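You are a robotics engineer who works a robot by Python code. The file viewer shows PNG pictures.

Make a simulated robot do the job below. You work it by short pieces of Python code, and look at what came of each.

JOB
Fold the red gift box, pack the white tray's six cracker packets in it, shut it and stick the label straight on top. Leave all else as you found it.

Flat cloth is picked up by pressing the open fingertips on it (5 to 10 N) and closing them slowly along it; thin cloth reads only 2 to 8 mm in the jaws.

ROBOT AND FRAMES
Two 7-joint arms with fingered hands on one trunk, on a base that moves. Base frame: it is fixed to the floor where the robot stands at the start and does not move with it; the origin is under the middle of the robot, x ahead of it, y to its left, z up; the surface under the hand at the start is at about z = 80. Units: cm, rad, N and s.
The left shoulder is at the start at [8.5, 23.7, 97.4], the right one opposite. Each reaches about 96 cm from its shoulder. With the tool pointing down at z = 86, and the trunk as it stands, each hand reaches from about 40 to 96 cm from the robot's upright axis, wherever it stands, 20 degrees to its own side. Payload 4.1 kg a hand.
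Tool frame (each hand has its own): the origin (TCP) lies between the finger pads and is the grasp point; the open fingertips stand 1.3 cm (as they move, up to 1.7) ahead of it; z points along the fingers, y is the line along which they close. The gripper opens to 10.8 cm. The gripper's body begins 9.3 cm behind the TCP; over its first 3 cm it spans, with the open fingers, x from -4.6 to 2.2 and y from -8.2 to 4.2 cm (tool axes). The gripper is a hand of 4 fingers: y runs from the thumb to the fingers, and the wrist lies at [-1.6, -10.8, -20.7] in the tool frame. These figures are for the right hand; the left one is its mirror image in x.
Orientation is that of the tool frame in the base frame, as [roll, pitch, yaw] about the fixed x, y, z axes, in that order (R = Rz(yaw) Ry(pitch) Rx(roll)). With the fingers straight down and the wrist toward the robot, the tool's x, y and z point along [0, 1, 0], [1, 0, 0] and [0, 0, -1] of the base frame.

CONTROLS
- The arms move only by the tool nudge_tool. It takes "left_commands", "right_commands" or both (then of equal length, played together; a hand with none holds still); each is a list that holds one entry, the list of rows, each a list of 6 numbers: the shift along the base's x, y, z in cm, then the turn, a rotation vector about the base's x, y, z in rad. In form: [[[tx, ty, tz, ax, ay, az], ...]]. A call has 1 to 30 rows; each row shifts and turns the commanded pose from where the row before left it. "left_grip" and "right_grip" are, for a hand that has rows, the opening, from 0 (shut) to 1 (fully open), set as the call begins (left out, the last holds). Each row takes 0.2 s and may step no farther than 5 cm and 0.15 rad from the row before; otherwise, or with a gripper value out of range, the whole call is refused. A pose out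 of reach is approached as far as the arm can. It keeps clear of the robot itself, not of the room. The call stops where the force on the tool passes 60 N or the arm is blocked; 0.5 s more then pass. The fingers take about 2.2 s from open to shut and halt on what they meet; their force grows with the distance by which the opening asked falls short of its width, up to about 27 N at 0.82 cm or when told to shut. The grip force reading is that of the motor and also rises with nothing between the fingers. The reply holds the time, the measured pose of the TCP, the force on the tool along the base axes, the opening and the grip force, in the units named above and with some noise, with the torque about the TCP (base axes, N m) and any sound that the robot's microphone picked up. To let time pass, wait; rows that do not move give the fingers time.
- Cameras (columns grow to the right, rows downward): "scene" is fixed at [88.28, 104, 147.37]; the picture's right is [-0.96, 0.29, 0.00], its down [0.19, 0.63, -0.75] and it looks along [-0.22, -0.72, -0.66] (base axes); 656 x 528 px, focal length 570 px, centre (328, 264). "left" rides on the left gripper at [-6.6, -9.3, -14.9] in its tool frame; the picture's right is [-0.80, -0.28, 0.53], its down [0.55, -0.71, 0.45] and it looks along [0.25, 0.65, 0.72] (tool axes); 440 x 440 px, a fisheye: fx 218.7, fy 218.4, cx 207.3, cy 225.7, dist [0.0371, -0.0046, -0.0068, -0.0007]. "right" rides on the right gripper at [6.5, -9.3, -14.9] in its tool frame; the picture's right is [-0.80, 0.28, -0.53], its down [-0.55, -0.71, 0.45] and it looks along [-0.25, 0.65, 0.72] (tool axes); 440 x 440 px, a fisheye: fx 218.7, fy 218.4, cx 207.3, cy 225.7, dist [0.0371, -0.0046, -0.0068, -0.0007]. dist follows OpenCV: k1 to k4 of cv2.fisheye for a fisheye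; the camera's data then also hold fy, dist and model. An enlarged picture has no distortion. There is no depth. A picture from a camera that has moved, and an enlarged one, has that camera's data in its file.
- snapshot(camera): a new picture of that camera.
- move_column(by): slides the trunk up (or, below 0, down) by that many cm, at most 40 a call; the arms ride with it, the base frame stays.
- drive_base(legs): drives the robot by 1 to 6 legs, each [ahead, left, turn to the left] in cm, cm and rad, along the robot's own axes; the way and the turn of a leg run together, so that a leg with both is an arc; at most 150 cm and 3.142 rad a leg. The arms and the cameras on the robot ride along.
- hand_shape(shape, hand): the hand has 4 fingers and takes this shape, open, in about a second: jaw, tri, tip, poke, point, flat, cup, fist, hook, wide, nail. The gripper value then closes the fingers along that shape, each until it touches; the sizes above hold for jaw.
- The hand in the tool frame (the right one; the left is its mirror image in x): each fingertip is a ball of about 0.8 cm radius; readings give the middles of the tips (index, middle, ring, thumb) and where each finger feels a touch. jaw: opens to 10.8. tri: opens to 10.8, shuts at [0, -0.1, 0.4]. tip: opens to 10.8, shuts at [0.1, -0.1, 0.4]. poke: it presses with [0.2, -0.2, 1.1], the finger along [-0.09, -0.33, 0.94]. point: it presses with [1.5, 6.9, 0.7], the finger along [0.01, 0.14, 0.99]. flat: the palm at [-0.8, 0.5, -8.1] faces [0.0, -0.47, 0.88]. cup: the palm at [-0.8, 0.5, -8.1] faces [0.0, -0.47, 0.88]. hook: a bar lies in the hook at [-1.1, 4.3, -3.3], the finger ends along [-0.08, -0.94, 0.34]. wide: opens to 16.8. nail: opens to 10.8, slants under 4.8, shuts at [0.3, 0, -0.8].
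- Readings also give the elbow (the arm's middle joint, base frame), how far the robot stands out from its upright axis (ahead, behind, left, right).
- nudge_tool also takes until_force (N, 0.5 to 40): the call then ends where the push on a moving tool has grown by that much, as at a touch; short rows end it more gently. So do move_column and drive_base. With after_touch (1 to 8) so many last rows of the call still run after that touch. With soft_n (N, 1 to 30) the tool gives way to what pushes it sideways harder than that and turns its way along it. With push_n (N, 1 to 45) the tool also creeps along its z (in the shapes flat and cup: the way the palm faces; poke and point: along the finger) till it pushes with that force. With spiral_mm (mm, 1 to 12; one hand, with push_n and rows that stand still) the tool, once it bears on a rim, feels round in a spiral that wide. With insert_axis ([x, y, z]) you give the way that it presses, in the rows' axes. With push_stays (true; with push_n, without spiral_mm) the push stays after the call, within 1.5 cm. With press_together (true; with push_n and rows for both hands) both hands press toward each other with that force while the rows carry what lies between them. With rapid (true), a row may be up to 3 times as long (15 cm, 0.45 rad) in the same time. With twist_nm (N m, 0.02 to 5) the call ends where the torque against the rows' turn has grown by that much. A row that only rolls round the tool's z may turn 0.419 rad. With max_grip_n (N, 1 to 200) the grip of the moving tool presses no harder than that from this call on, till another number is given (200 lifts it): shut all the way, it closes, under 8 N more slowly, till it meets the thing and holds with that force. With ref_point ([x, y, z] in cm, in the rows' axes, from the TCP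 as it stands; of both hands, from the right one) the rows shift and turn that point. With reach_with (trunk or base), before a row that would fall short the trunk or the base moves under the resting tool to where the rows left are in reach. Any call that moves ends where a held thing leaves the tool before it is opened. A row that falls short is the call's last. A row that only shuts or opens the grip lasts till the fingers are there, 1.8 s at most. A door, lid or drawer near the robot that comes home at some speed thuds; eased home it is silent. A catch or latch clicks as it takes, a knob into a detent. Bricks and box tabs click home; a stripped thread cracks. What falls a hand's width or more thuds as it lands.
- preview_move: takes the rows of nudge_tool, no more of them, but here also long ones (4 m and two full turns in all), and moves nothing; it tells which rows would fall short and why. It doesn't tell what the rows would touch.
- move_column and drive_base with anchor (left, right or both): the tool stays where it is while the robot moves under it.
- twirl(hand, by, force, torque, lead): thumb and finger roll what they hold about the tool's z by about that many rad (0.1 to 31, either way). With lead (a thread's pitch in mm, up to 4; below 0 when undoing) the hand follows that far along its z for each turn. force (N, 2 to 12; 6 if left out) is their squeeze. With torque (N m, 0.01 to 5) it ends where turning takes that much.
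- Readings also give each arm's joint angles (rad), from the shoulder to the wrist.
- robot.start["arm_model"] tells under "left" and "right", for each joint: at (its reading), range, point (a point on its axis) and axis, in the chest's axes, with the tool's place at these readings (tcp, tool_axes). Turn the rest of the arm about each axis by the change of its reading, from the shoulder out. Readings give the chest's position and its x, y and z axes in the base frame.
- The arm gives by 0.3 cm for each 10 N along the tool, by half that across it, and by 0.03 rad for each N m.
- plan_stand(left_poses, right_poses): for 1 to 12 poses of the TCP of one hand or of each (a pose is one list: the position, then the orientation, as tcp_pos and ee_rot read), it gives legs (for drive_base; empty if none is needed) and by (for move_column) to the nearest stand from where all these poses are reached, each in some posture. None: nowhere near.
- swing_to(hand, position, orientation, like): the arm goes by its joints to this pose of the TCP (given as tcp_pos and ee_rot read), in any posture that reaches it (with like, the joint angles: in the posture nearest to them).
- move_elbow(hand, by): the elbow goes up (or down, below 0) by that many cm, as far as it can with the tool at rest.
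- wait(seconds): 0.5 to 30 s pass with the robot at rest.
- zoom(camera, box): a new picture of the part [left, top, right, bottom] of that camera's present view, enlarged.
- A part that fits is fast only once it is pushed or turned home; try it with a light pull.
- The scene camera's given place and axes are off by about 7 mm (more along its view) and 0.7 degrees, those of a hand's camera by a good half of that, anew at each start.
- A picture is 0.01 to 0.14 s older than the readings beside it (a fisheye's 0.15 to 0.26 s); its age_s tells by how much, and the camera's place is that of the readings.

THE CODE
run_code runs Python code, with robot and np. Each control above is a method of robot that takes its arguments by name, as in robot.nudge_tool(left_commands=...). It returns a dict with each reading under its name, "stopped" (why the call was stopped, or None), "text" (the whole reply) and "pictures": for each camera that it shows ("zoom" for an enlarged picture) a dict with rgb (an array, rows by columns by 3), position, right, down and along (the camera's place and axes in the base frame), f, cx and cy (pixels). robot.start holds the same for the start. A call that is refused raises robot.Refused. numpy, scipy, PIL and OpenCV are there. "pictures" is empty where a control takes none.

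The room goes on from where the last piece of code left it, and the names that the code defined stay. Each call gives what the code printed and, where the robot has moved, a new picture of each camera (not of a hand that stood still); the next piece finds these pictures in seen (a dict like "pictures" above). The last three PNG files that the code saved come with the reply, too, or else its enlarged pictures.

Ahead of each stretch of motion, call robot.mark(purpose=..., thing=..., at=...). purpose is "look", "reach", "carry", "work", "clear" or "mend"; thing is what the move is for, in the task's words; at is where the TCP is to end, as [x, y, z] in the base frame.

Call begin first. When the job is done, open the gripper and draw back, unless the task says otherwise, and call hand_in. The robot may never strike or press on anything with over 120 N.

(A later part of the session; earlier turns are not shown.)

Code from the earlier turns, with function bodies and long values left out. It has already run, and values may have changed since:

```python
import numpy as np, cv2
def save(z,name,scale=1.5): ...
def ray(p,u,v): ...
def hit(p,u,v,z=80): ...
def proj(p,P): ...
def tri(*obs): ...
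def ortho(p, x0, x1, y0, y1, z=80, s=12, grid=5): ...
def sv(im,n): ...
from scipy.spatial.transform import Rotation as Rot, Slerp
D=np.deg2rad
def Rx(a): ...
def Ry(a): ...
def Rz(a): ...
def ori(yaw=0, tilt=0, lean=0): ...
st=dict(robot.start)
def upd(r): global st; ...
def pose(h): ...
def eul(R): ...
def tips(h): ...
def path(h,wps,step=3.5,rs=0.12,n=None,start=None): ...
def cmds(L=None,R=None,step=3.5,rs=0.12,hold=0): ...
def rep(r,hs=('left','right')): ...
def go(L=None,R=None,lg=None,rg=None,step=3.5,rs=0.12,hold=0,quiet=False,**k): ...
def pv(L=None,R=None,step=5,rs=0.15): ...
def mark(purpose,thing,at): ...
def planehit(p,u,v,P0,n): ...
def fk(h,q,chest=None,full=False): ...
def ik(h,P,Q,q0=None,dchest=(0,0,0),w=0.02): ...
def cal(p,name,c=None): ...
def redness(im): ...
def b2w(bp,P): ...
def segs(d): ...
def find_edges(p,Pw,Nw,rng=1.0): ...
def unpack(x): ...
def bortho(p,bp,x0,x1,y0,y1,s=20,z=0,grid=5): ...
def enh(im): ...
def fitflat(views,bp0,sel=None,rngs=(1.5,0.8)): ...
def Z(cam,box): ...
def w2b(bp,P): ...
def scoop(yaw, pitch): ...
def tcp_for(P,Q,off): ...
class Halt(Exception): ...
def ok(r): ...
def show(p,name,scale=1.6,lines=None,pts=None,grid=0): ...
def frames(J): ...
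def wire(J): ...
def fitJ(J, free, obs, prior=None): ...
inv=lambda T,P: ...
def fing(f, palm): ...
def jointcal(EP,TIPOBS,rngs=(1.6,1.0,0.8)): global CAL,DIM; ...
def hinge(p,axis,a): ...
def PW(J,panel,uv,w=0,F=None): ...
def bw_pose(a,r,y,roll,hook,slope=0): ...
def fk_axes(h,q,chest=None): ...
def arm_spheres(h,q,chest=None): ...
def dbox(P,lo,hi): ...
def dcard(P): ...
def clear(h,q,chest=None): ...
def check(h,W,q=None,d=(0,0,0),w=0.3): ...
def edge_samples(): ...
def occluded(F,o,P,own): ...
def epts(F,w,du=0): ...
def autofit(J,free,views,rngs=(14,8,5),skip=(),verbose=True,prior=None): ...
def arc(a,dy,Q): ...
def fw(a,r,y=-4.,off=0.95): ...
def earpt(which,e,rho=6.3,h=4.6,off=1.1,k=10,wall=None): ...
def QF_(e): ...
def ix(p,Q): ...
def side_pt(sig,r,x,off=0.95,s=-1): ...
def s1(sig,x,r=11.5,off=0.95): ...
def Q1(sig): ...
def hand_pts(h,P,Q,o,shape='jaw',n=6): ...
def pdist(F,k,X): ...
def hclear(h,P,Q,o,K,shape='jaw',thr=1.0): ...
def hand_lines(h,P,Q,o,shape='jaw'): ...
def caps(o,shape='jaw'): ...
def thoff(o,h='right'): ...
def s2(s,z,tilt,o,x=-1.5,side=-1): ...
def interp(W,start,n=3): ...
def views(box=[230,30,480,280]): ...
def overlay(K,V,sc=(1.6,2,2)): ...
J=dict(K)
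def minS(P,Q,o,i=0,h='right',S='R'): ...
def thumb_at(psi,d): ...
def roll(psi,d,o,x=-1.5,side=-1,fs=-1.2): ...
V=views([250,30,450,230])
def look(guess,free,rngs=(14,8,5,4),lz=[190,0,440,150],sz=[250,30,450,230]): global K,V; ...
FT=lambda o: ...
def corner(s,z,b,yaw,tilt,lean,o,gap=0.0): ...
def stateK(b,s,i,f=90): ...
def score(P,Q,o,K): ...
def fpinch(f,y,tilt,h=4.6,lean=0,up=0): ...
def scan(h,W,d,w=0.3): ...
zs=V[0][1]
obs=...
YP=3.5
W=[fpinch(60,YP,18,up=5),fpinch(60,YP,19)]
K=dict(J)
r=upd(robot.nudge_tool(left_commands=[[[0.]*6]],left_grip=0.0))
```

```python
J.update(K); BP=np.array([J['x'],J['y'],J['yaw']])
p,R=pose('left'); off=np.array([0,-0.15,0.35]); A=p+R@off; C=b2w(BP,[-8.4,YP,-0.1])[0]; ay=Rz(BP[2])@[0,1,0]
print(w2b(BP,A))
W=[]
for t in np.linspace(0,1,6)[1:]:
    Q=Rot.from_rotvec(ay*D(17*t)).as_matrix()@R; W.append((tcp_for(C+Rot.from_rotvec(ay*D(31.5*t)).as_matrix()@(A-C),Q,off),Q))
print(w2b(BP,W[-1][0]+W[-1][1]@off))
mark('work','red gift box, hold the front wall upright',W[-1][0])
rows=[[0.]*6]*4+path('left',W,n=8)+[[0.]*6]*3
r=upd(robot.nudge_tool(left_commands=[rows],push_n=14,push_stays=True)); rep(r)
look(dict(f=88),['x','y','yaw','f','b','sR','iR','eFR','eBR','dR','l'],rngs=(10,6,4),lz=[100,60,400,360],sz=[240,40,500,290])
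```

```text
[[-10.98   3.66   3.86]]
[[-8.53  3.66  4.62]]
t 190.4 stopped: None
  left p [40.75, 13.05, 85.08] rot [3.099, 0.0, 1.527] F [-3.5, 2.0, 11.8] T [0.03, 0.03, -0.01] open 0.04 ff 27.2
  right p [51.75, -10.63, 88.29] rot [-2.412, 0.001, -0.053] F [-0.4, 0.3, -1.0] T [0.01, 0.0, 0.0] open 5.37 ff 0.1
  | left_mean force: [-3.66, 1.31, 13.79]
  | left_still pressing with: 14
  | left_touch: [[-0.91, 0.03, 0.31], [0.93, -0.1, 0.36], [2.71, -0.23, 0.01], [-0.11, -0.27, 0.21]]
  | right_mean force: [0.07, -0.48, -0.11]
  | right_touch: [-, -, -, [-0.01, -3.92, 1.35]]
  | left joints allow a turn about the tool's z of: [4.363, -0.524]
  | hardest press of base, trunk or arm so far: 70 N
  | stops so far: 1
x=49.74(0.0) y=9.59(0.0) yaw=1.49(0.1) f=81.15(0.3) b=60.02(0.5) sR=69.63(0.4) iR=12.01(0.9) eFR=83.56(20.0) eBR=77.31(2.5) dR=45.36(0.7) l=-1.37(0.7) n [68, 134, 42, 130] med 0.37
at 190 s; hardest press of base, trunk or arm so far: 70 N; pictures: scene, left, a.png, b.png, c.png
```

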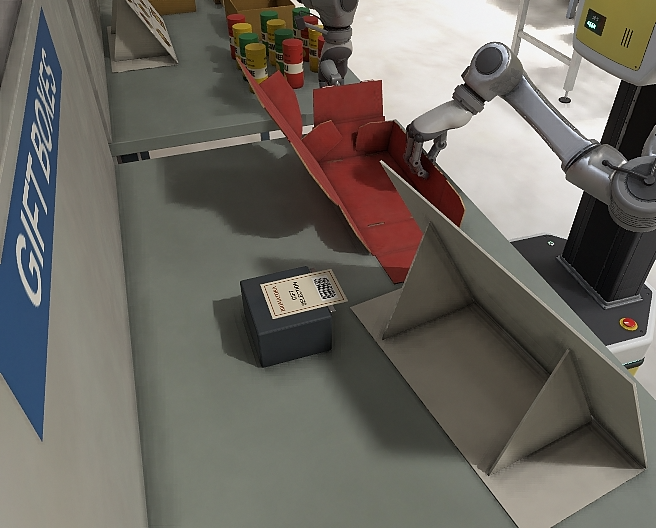

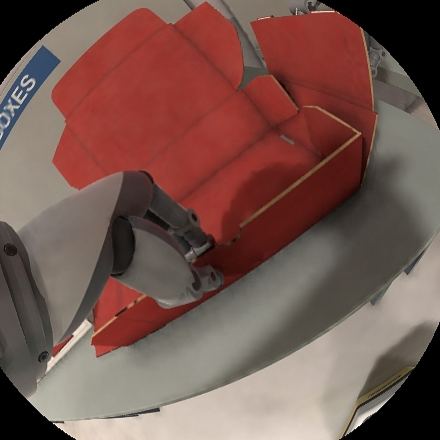

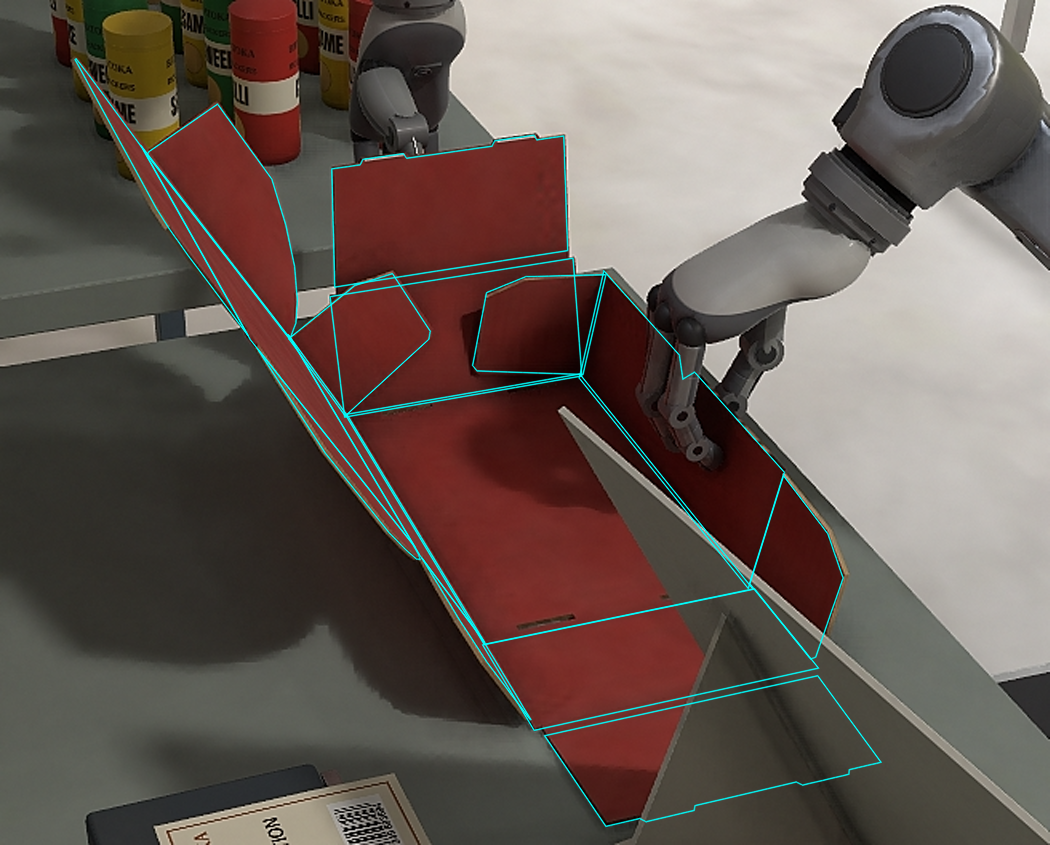

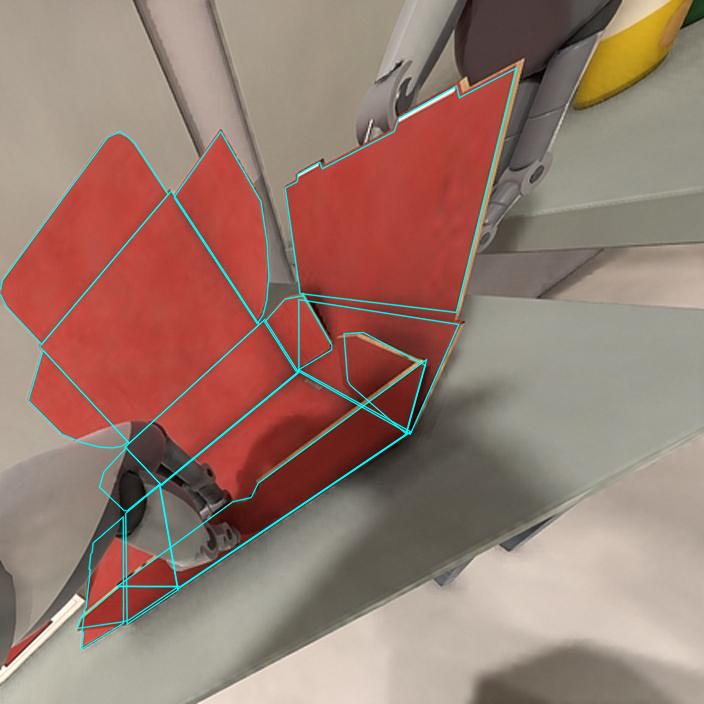

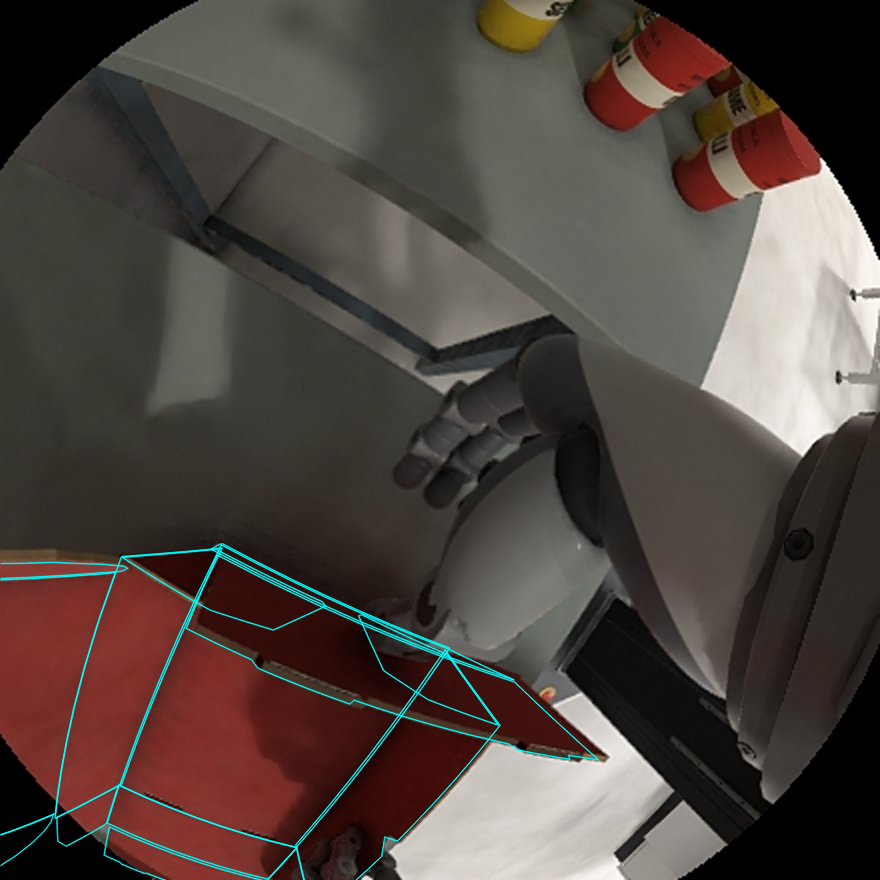

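```python
J.update(K); BP=np.array([J['x'],J['y'],J['yaw']])
p,R=pose('left')
rows=[[0.]*6]*4+path('left',[(p+[0.55,0,0.03],Rz(2.5)@R)],n=4)+[[0.]*6]*2
r=upd(robot.nudge_tool(left_commands=[rows],push_n=20,push_stays=True)); rep(r)
look(dict(f=87),['x','y','yaw','f','b','sR','iR','eFR','eBR','dR','l'],rngs=(8,6,4),lz=[100,60,400,360],sz=[240,40,500,290])
```

```text
t 192.9 stopped: None
  left p [41.32, 12.97, 85.02] rot [3.096, -0.003, 1.571] F [-1.5, 1.2, 20.9] T [0.04, 0.1, -0.14] open 0.04 ff 27.2
  right p [51.72, -10.64, 88.32] rot [-2.412, 0.001, -0.051] F [-0.2, -1.3, 0.1] T [0.0, 0.03, 0.04] open 5.4 ff 0.0
  | left_mean force: [-2.9, 1.42, 20.1]
  | left_still pressing with: 20
  | left_touch: [[-0.89, -0.04, 0.31], [1.09, 0.01, 0.41], [2.75, -0.02, 0.13], [-0.12, -0.26, 0.25]]
  | right_mean force: [-0.03, -0.59, 0.36]
  | right_touch: [-, -, -, [0.04, -3.97, 1.34]]
  | left joints allow a turn about the tool's z of: [4.363, -0.524]
  | hardest press of base, trunk or arm so far: 70 N
  | stops so far: 1
x=49.66(0.0) y=9.48(0.0) yaw=1.32(0.1) f=89.44(0.3) b=60.13(0.6) sR=68.87(0.4) iR=13.45(0.8) eFR=102.29(17.0) eBR=75.96(3.2) dR=43.91(0.8) l=-1.49(0.8) n [61, 125, 43, 128] med 0.37
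at 193 s; hardest press of base, trunk or arm so far: 70 N; pictures: scene, left, a.png, b.png, c.png
```

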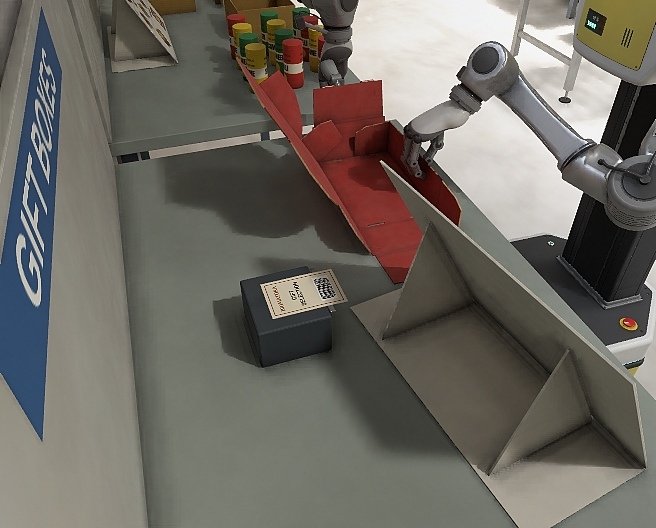

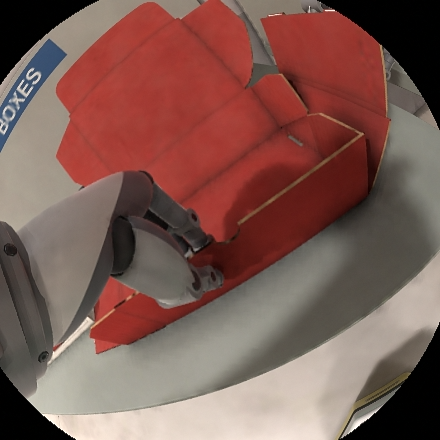

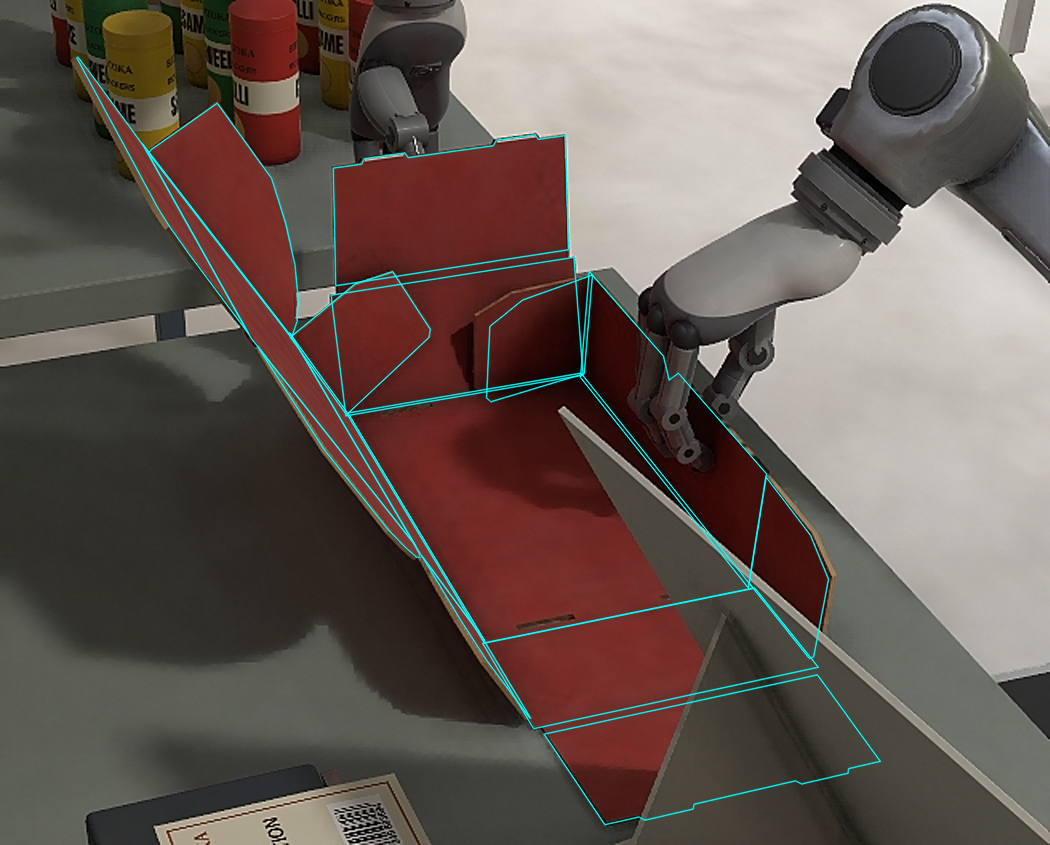

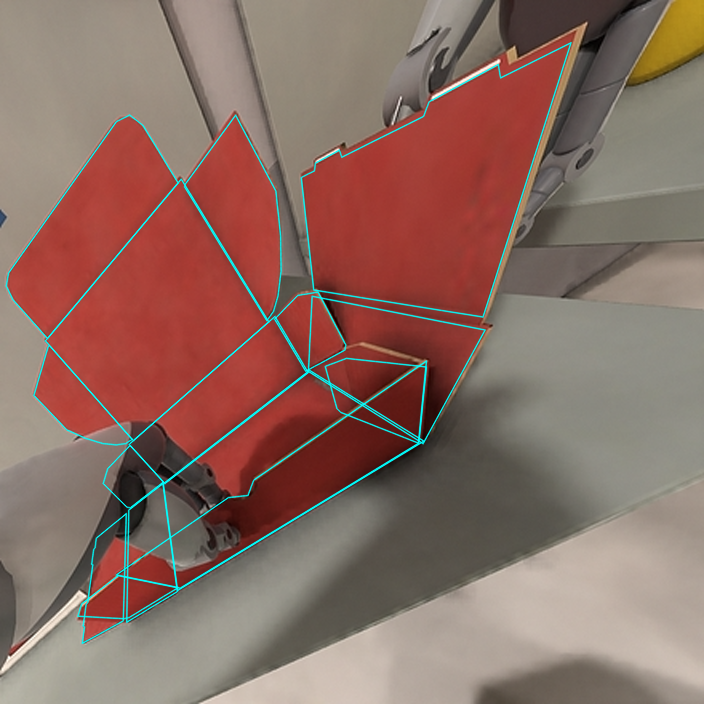

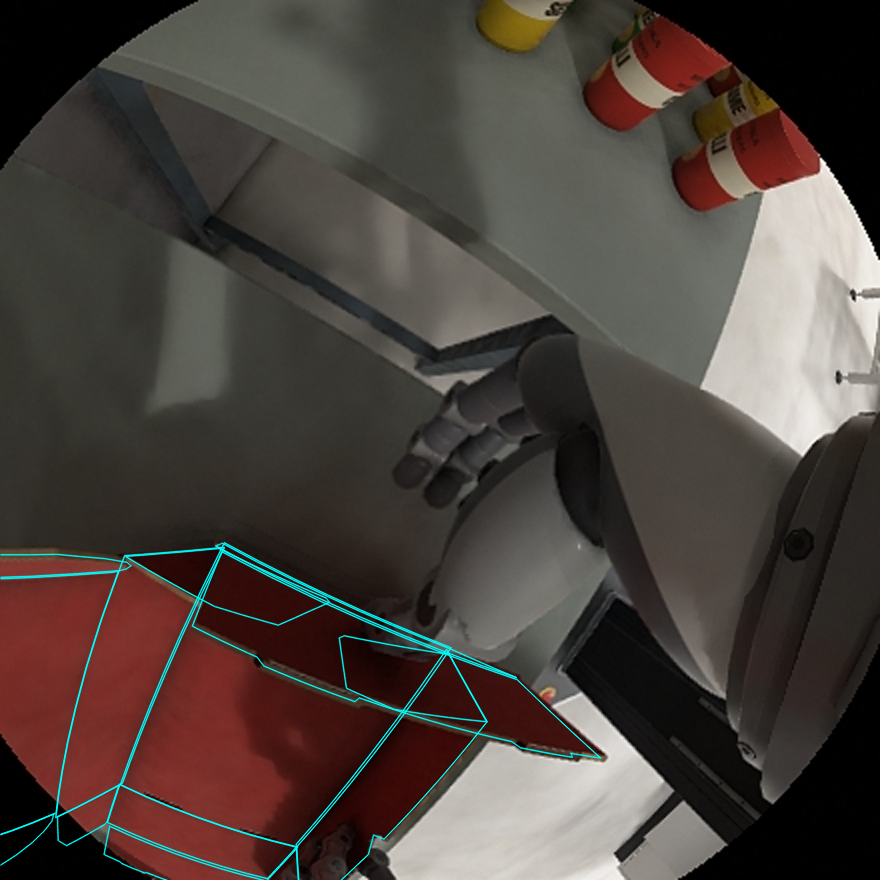

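```python
J.update(K); J['eFR']=85; BP=np.array([J['x'],J['y'],J['yaw']])
o=9.5
def tpos(h='right'):
    t=w2b(BP,tips(h)); t[:,1]=13.17+t[:,1] if h=='right' else t[:,1]; return t
print(tpos())
def at_thumb(x,s,z,Q,o): return (tcp_for(b2w(BP,[x,-(13.17-s),z-0.05])[0],Q,thoff(o)),Q)
P1=corner(0.3,12.8,60,12,-28,60,o,0.8); Q0=pose('right')[1]; S=Slerp([0,1],Rot.from_matrix([Q0,P1[1]]))
print('turn',Rot.from_matrix(P1[1]@Q0.T).magnitude(),P1[2])
WP=[at_thumb(2.2+3.1*t,-4.2-0.7*min(1,3*t),10.6+1.8*min(1,3*t),S(t).as_matrix(),5.5+4*min(1,4*t)) for t in np.linspace(0,1,9)[1:]]
for P,Q in WP: print(P.round(1),hclear('right',P,Q,o,J,thr=1.5))
for t in (0.33,0.66,1):
    P=WP[-1][0]*(1-t)+P1[0]*t; print('in',hclear('right',P,P1[1],o,stateK(60,69+20*t,14),thr=1.5))
PS=[P1,corner(0.8,12.9,74,11,-23,60,o),corner(*thumb_at(32,4.5),85,7,-19,60,o),corner(*thumb_at(55,4.3),86,0,-16,61,o),corner(*thumb_at(75,4.1),86,-6,-12,62,o),corner(*thumb_at(92,4),86,-9,-8,63,o),corner(*thumb_at(106,4),86,-10,-5,63,o)]
for p,kk in zip(PS,[(60,88,15),(74,90,20),(85,90,32),(86,90,55),(86,90,75),(86,90,92),(86,90,106)]): print('  ',round(p[2],1),p[3][p[4]].round(1),p[4],{k:round(float(v),1) for k,v in score(p[0],p[1],o,stateK(*kk)).items()})
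check('right',WP+[p[:2] for p in PS])
r=pv(R=WP+[p[:2] for p in PS])
```

```text
[[ 2.2  -9.36  5.24]
 [ 0.45 -9.25  5.37]
 [-1.41 -9.33  5.68]
 [ 1.47 -4.19 10.1 ]]
turn 1.4616112404594785 5.5035756230752835
[ 53.7 -11.6  88.6] {'iR': ('th2', -0.7)}
[ 55.3 -12.   88.5] {'iR': ('th2', 0.2)}
[ 56.5 -11.6  89. ] {'iR': ('th2', 0.4)}
[ 57.6 -10.8  89.1] {'iR': ('th2', 0.4)}
[ 58.6 -10.   89.4] {'iR': ('th2', 0.4)}
[59.4 -9.1 89.7] {'iR': ('th2', 0.4)}
[60.1 -8.2 90.2] {'iR': ('th2', 0.4)}
[60.6 -7.4 90.7] {'iR': ('th2', 0.4)}
in {'l': ('ix3', 1.3), 'dR': ('ix3', 1.4), 'iR': ('th2', 0.2)}
in {'l': ('ix3', 0.9), 'dR': ('ix3', 1.0), 'iR': ('th2', -0.0)}
in {'b': ('ri3', 1.4), 'l': ('ix3', 0.8), 'dR': ('th0', 1.4), 'iR': ('th2', -0.3)}
   5.5 [15.6  3.2  8.7] 0 {'b': 2.2, 'l': 1.6, 'dR': 1.4, 'sR': 4.1, 'iR': 0.4, 'eBR': 2.5}
   1.9 [11.9  2.5  8.2] 1 {'b': 1.0, 'l': 0.9, 'dR': 0.4, 'sR': 2.4, 'iR': 0.8, 'eBR': 1.4}
   0.0 [10.1  1.4  7.6] 2 {'b': 0.9, 'l': 0.9, 'dR': 0.3, 'sR': 1.2, 'iR': 1.1, 'eBR': 1.4}
   -0.3 [10.   1.7  7. ] 2 {'b': 0.8, 'l': 1.0, 'dR': 0.6, 'sR': 1.2, 'iR': 1.1, 'eBR': 1.0}
   -0.4 [9.9 1.5 6.4] 2 {'b': 0.6, 'l': 0.9, 'dR': 0.5, 'sR': 1.0, 'iR': 1.1, 'eBR': 0.8}
   -0.6 [9.9 1.4 5.9] 2 {'b': 0.5, 'l': 0.7, 'dR': 0.4, 'sR': 0.8, 'iR': 1.1, 'eBR': 0.7}
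   -0.7 [9.9 1.3 5.4] 2 {'b': 0.5, 'l': 0.6, 'dR': 0.5, 'sR': 0.8, 'iR': 1.1, 'eBR': 0.6}
[ 53.7  -11.58  88.64] err 0.0 [ 1.63  0.8  -1.94  1.13 -0.98  0.99 -1.23] elb [ 25. -37. 123.] wr [ 51. -19. 111.] {'tubes': 20.8, 'table': 11.3, 'card': 54.1}
[ 55.26 -12.02  88.52] err 0.0 [ 1.56  0.83 -1.87  1.09 -0.97  0.93 -1.46] elb [ 25. -38. 121.] wr [ 51. -21. 110.] {'tubes': 18.0, 'table': 10.5, 'card': 55.2}
[ 56.48 -11.56  88.99] err 0.0 [ 1.49  0.83 -1.78  1.05 -0.93  0.88 -1.69] elb [ 25. -39. 119.] wr [ 52. -23. 109.] {'tubes': 16.0, 'table': 10.4, 'card': 55.5}
[ 57.58 -10.82  89.12] err 0.0 [ 1.42  0.82 -1.69  0.98 -0.88  0.86 -1.94] elb [ 25. -39. 116.] wr [ 53. -24. 108.] {'tubes': 13.9, 'table': 10.0, 'card': 55.7}
[ 58.56 -10.01  89.38] err 0.0 [ 1.35  0.78 -1.59  0.89 -0.82  0.87 -2.2 ] elb [ 25. -39. 114.] wr [ 55. -25. 107.] {'tubes': 12.0, 'table': 9.8, 'card': 55.7}
[59.4  -9.14 89.73] err 0.0 [ 1.29  0.72 -1.49  0.78 -0.74  0.92 -2.47] elb [ 25. -37. 111.] wr [ 56. -26. 106.] {'tubes': 10.6, 'table': 9.7, 'card': 55.0}
[60.07 -8.25 90.18] err 0.0 [ 1.26  0.64 -1.42  0.62 -0.66  1.01 -2.74] elb [ 26. -35. 109.] wr [ 58. -27. 105.] {'tubes': 9.7, 'table': 9.9, 'card': 54.2}
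[60.57 -7.36 90.71] err 0.3 [ 1.19  0.47 -0.89  0.36 -1.06  1.23 -2.95] elb [ 26. -30. 106.] wr [ 59. -27. 104.] {'tubes': 9.5, 'table': 10.3, 'card': 53.1}
[60.65 -2.16 91.11] err 0.0 [ 1.23  0.39 -0.9   0.32 -1.07  1.19 -2.92] elb [ 27. -26. 106.] wr [ 60. -22. 104.] {'tubes': 13.4, 'table': 10.6, 'card': 48.1}
[57.18 -1.8  91.68] err 0.0 [ 1.08  0.57 -0.88  0.8  -1.15  1.01 -2.73] elb [ 24. -34. 103.] wr [ 55. -21. 104.] {'tubes': 8.5, 'table': 11.4, 'card': 47.2}
[55.48 -1.37 92.03] err 0.0 [ 1.02  0.65 -0.88  1.03 -1.23  0.85 -2.59] elb [ 22. -38. 102.] wr [ 51. -21. 104.] {'tubes': 7.3, 'table': 11.9, 'card': 46.8}
[55.21 -0.52 91.24] err 0.0 [ 0.98  0.69 -0.92  1.18 -1.36  0.66 -2.39] elb [ 21. -40. 102.] wr [ 48. -20. 103.] {'tubes': 7.0, 'table': 11.1, 'card': 46.2}
[55.07 -0.26 90.32] err 0.0 [ 0.95  0.73 -0.96  1.28 -1.55  0.49 -2.16] elb [ 20. -41. 102.] wr [ 45. -19. 101.] {'tubes': 7.2, 'table': 10.2, 'card': 46.0}
[54.89 -0.15 89.49] err 0.0 [ 0.93  0.74 -0.96  1.34 -1.75  0.4  -1.99] elb [ 20. -41. 101.] wr [ 43. -18.  99.] {'tubes': 7.2, 'table': 9.3, 'card': 45.8}
[54.73 -0.1  88.73] err 0.0 [ 0.9   0.73 -0.93  1.37 -1.89  0.38 -1.92] elb [ 19. -42. 100.] wr [ 42. -18.  98.] {'tubes': 7.3, 'table': 8.6, 'card': 45.6}
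every row is in reach
right fingertips at the last pose, as now bent (base frame): [[58.3, 0.1, 88.9], [58.0, -0.8, 87.4], [57.7, -1.9, 86.0], [51.2, 0.5, 88.7]]
at 193 s; hardest press of base, trunk or arm so far: 70 N; pictures: scene
```

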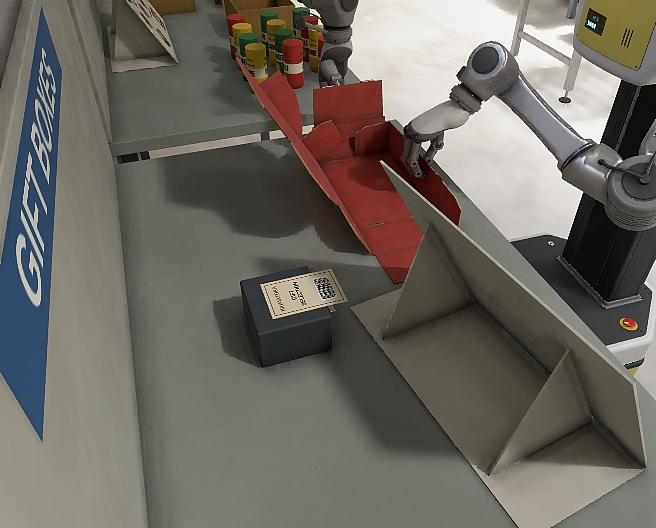

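```python
P1=corner(0.4,12.6,60,7,-27,60,o,0.7); print(P1[2],P1[3],score(P1[0],P1[1],o,stateK(60,88,15)))
S=Slerp([0,1],Rot.from_matrix([Q0,P1[1]]))
WP=[at_thumb(1.5+(P1[2]-1.5)*t,-4.3-0.5*min(1,3*t),10.1+2.2*min(1,2.5*t),S(t).as_matrix(),5.5+4*min(1,3*t)) for t in np.linspace(0,1,9)[1:]]
mid=at_thumb(P1[2],-2.2,12.7,P1[1],o)
r=pv(R=WP+[mid,P1[:2]])
if 'every row' in r['text']:
    mark('reach','red gift box, back wall and right side wall',P1[0])
    ok(go(R=WP+[mid,P1[:2]],rg=o/10.8,step=1.5,rs=0.11))
    print(tpos(),st['right_joint angles'],clear('right',np.array(st['right_joint angles'])))
    look(dict(sR=89,iR=15,eFR=91,eBR=93),['x','y','yaw','f','b','sR','iR','eBR','dR','l'],rngs=(8,6,4),lz=[200,0,440,240],sz=[240,40,500,290])
```

```text
5.093652740210368 [[15.45  2.43  8.66]
 [14.84  1.36  7.21]
 [14.38  0.05  6.  ]] {'b': np.float64(1.9902177884678212), 'l': np.float64(1.3519074529209179), 'dR': np.float64(1.0666004875409436), 'sR': np.float64(3.94759686045535), 'iR': np.float64(0.25031922781271954), 'eBR': np.float64(2.235108792088856)}
every row is in reach
right fingertips at the last pose, as now bent (base frame): [[63.5, -1.3, 89.8], [62.9, -2.4, 88.5], [62.5, -3.7, 87.3], [57.0, -3.0, 92.3]]
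t 197.6 stopped: None
  right p [60.43, -2.73, 91.05] rot [-2.345, -0.875, 1.05] F [-0.3, 0.0, 1.2] T [-0.03, 0.02, -0.02] open 9.55 ff 0.0
  | left_still pressing with: 20
  | left_touch: [[-0.85, -0.01, 0.26], [1.08, 0.05, 0.27], [2.69, -0.09, 0.0], [-0.11, -0.34, 0.3]]
  | right_touch: [-, -, -, [-0.41, -5.35, 0.99]]
  | right joints allow a turn about the tool's z of: [0.698, -0.175]
  | hardest press of base, trunk or arm so far: 70 N
  | stops so far: 1
[[15.48  2.16  8.72]
 [14.91  1.07  7.32]
 [14.4  -0.22  6.05]
 [ 5.36  0.06 12.66]] [1.237, 0.586, -1.312, 0.674, -0.71, 0.918, -2.801] {'tubes': 11.1, 'table': 11.0, 'card': 48.7}
x=49.68(0.0) y=9.34(0.0) yaw=1.42(0.1) f=89.28(0.3) b=59.57(0.4) sR=88.53(0.4) iR=15.42(0.8) eBR=95.91(2.8) dR=44.97(0.4) l=-0.83(0.6) n [64, 114, 105, 19] med 0.36
at 198 s; hardest press of base, trunk or arm so far: 70 N; pictures: scene, right, a.png, b.png, c.png
```

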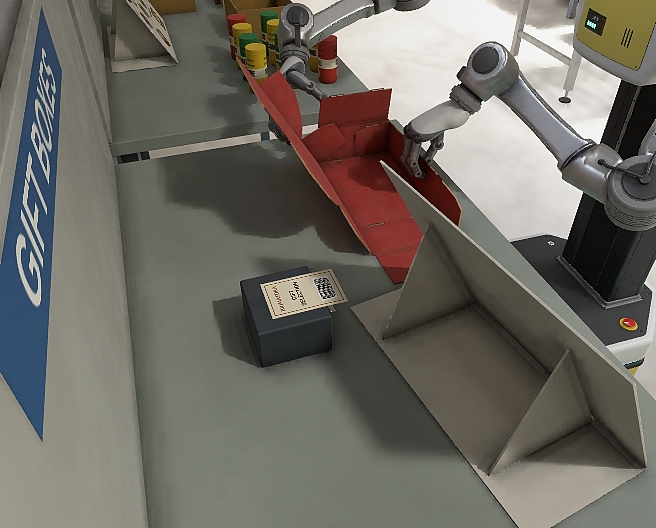

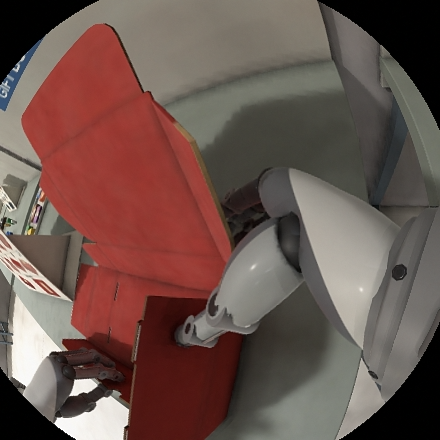

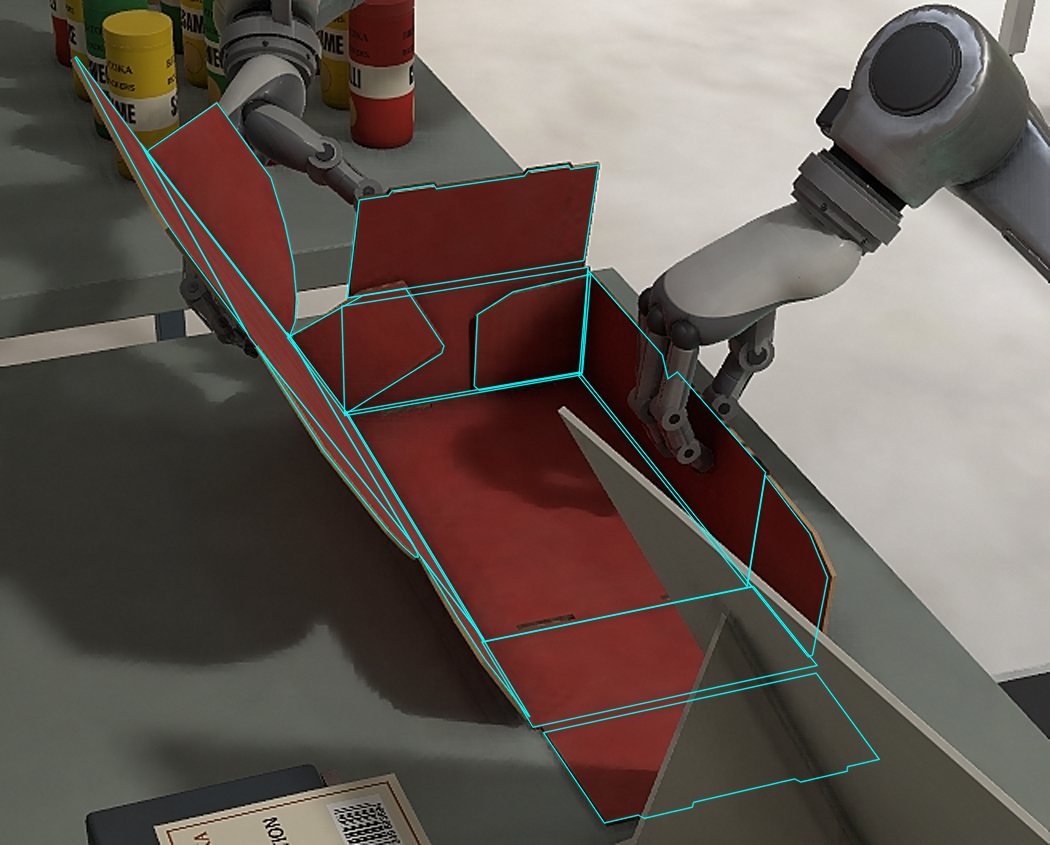

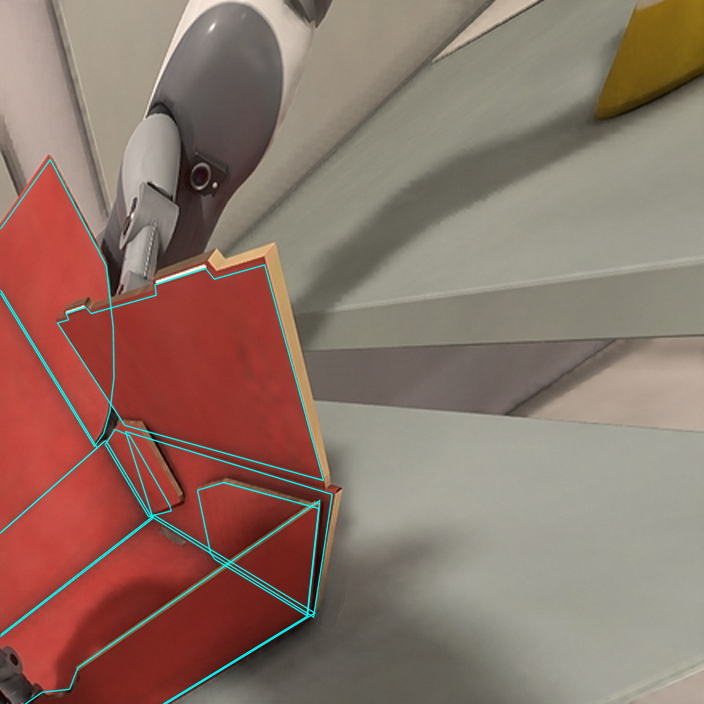

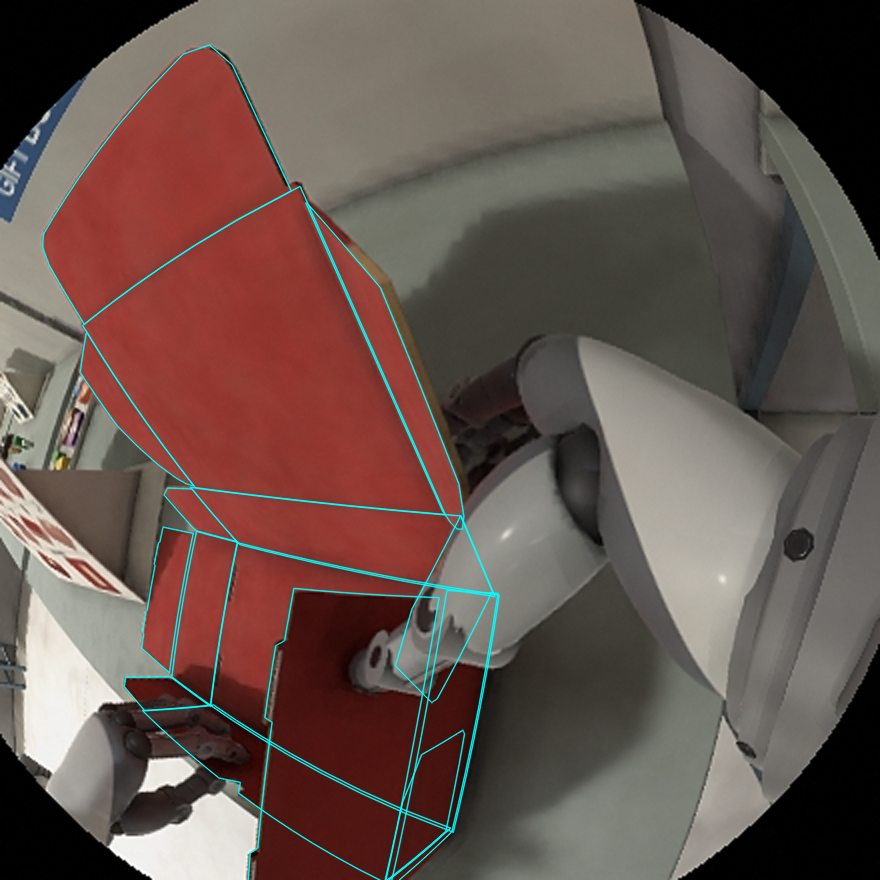

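```python
J.update(K); J['eFR']=90; BP=np.array([J['x'],J['y'],J['yaw']])
PS=[corner(0.8,12.7,74,11,-23,60,o),corner(*thumb_at(30,4.4),85,8,-19,60,o),corner(*thumb_at(45,4.3),86,3,-17,61,o)]
mark('work','red gift box, back wall upright and right inner wall over',PS[-1][0])
ok(go(R=[p[:2] for p in PS],step=0.7,rs=0.05,hold=2))
print(tpos())
look(dict(sR=90,iR=45,eFR=90,eBR=90,b=84),['x','y','yaw','f','b','sR','iR','dR','l'],rngs=(12,8,6,4),lz=[200,0,440,240],sz=[240,40,500,290])
```

```text
t 200.5 stopped: None
  right p [55.13, -1.13, 91.8] rot [-2.579, -0.998, 1.164] F [2.6, -2.3, 1.7] T [0.01, -0.04, 0.05] open 9.5 ff 0.0
  | left_mean force: [-2.5, 2.68, 20.01]
  | left_still pressing with: 20
  | left_touch: [[-0.94, -0.03, 0.31], [1.12, -0.05, 0.32], [2.72, -0.15, -0.01], [-0.14, -0.26, 0.27]]
  | right_mean force: [1.98, -1.88, 0.69]
  | right_touch: [-, [-1.09, 4.9, 0.52], [-2.82, 5.02, 0.11], [-0.72, -5.38, 0.98]]
  | right joints allow a turn about the tool's z of: [1.571, -0.175]
  | hardest press of base, trunk or arm so far: 70 N
  | stops so far: 1
[[10.55  3.68 10.46]
 [10.21  2.74  8.98]
 [ 9.99  1.62  7.57]
 [-0.28  2.2  12.37]]
x=49.64(0.0) y=9.43(0.0) yaw=1.30(0.1) f=89.26(0.3) b=83.83(0.4) sR=90.74(0.3) iR=31.78(0.7) dR=44.76(0.3) l=-1.62(0.5) n [116, 95, 80, 27] med 0.48
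at 200 s; hardest press of base, trunk or arm so far: 70 N; pictures: scene, right, a.png, b.png, c.png
```

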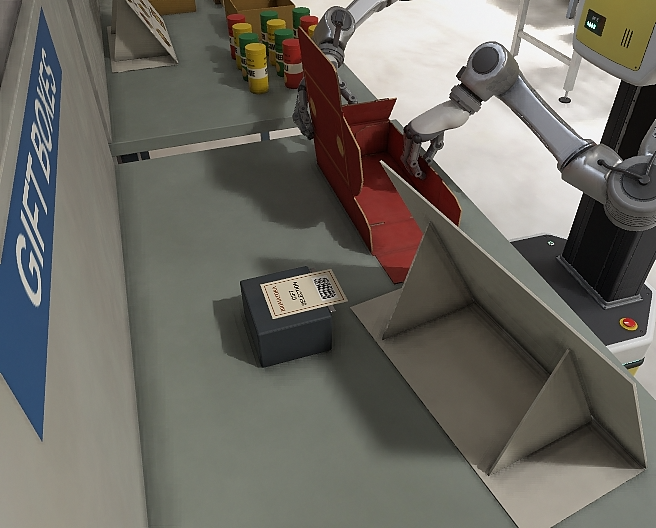

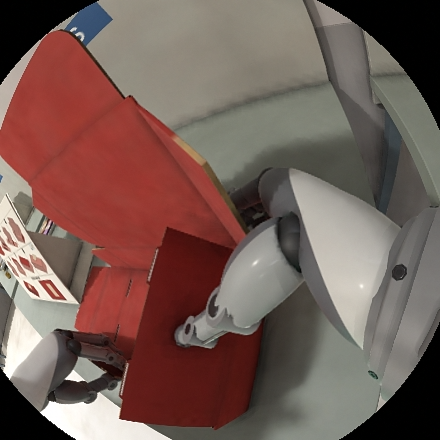

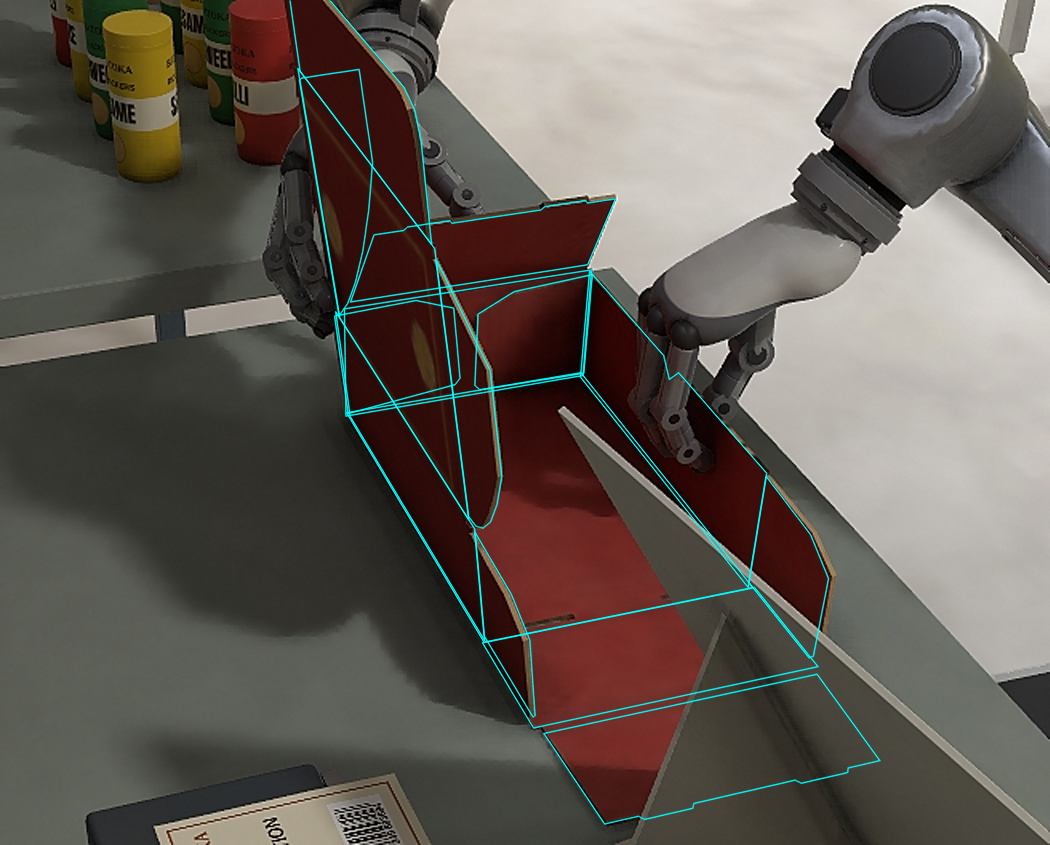

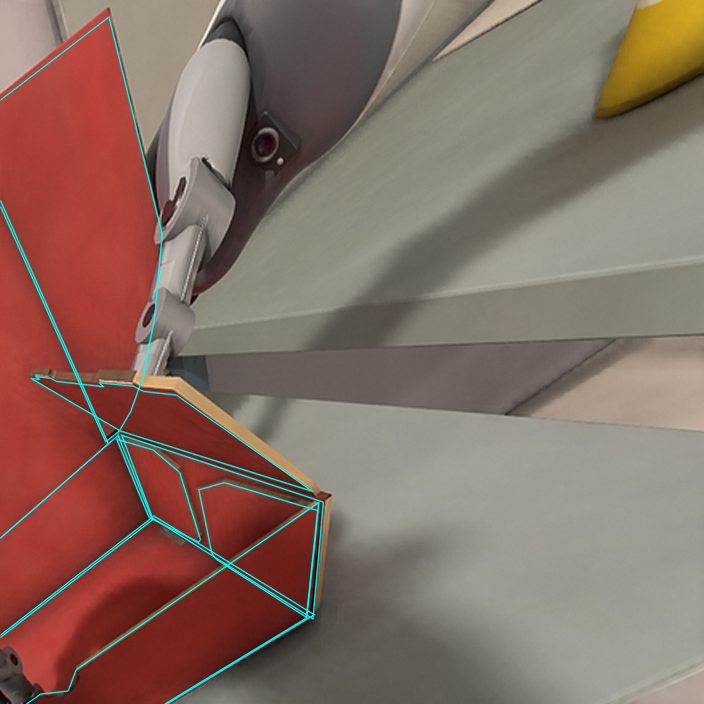

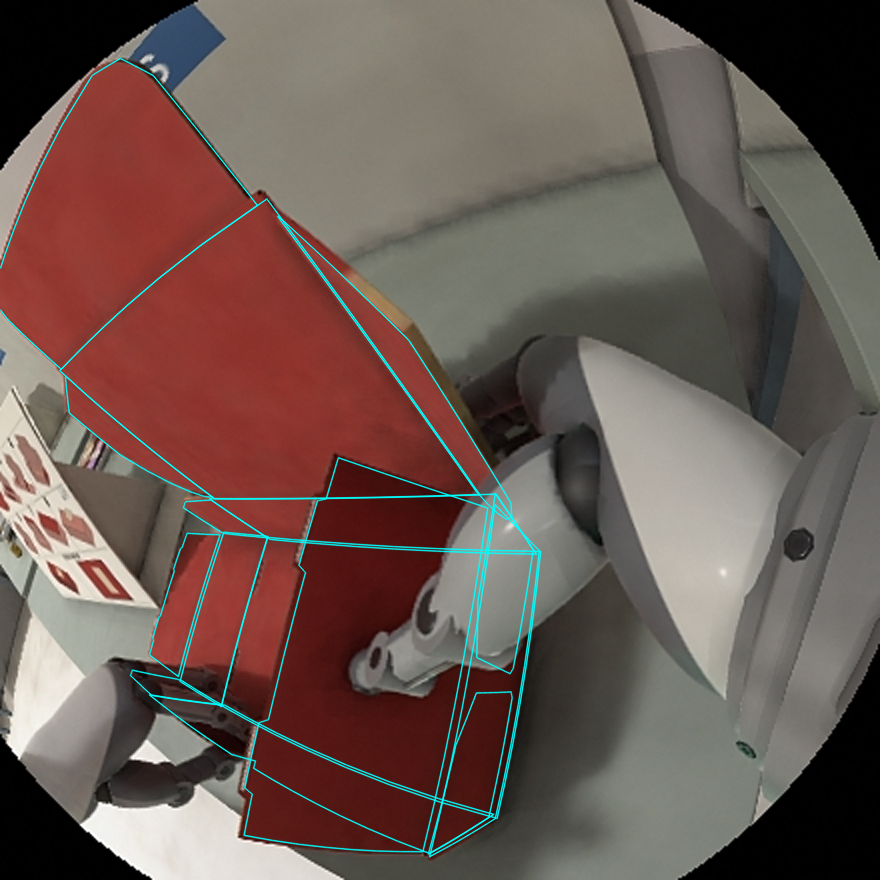

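```python
J.update(K); BP=np.array([J['x'],J['y'],J['yaw']])
PS=[corner(*thumb_at(60,4.2),87,0,-15,61,o),corner(*thumb_at(77,4.1),87.5,-5,-12,62,o),corner(*thumb_at(93,4),88,-8,-8,62,o),corner(*thumb_at(110,4),88,-9,-4,61,o)]
mark('work','red gift box, roll the right inner wall over the ears',PS[-1][0])
ok(go(R=[p[:2] for p in PS],step=0.6,rs=0.04,hold=2))
print(tpos(),st['right_joint angles'],clear('right',np.array(st['right_joint angles'])))
look(dict(sR=90,iR=100,eFR=90,eBR=90,b=85),['x','y','yaw','f','b','sR','iR','dR','l'],rngs=(12,8,6,4),lz=[200,0,440,240],sz=[240,40,500,290])
```

```text
t 203.2 stopped: None
  right p [54.67, 0.18, 88.39] rot [-2.993, -1.061, 1.306] F [-0.1, 0.8, 2.4] T [0.0, 0.1, -0.03] open 8.29 ff 1.0
  | left_mean force: [-1.88, 1.48, 19.67]
  | left_still pressing with: 20
  | left_touch: [[-0.97, 0.04, 0.29], [1.09, 0.01, 0.35], [2.72, -0.2, 0.01], [-0.12, -0.23, 0.29]]
  | right_mean force: [0.34, 0.14, 2.25]
  | right_touch: [-, -, -, [-1.14, -5.34, 0.92]]
  | right joints allow a turn about the tool's z of: [2.443, 0.0]
  | hardest press of base, trunk or arm so far: 70 N
  | stops so far: 1
[[ 9.86  3.89  8.22]
 [ 9.52  2.97  6.66]
 [ 9.82  1.61  5.23]
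 [-0.14  4.54  7.79]] [1.332, 0.834, -1.768, 1.41, -1.009, -0.152, -2.3] {'tubes': 12.1, 'table': 8.9, 'card': 45.4}
x=49.66(0.0) y=9.43(0.0) yaw=1.35(0.1) f=89.58(0.2) b=88.60(0.4) sR=89.70(0.3) iR=92.01(1.4) dR=44.38(0.4) l=-0.26(0.5) n [110, 98, 69, 29] med 0.48
at 203 s; hardest press of base, trunk or arm so far: 70 N; pictures: scene, right, a.png, b.png, c.png
```

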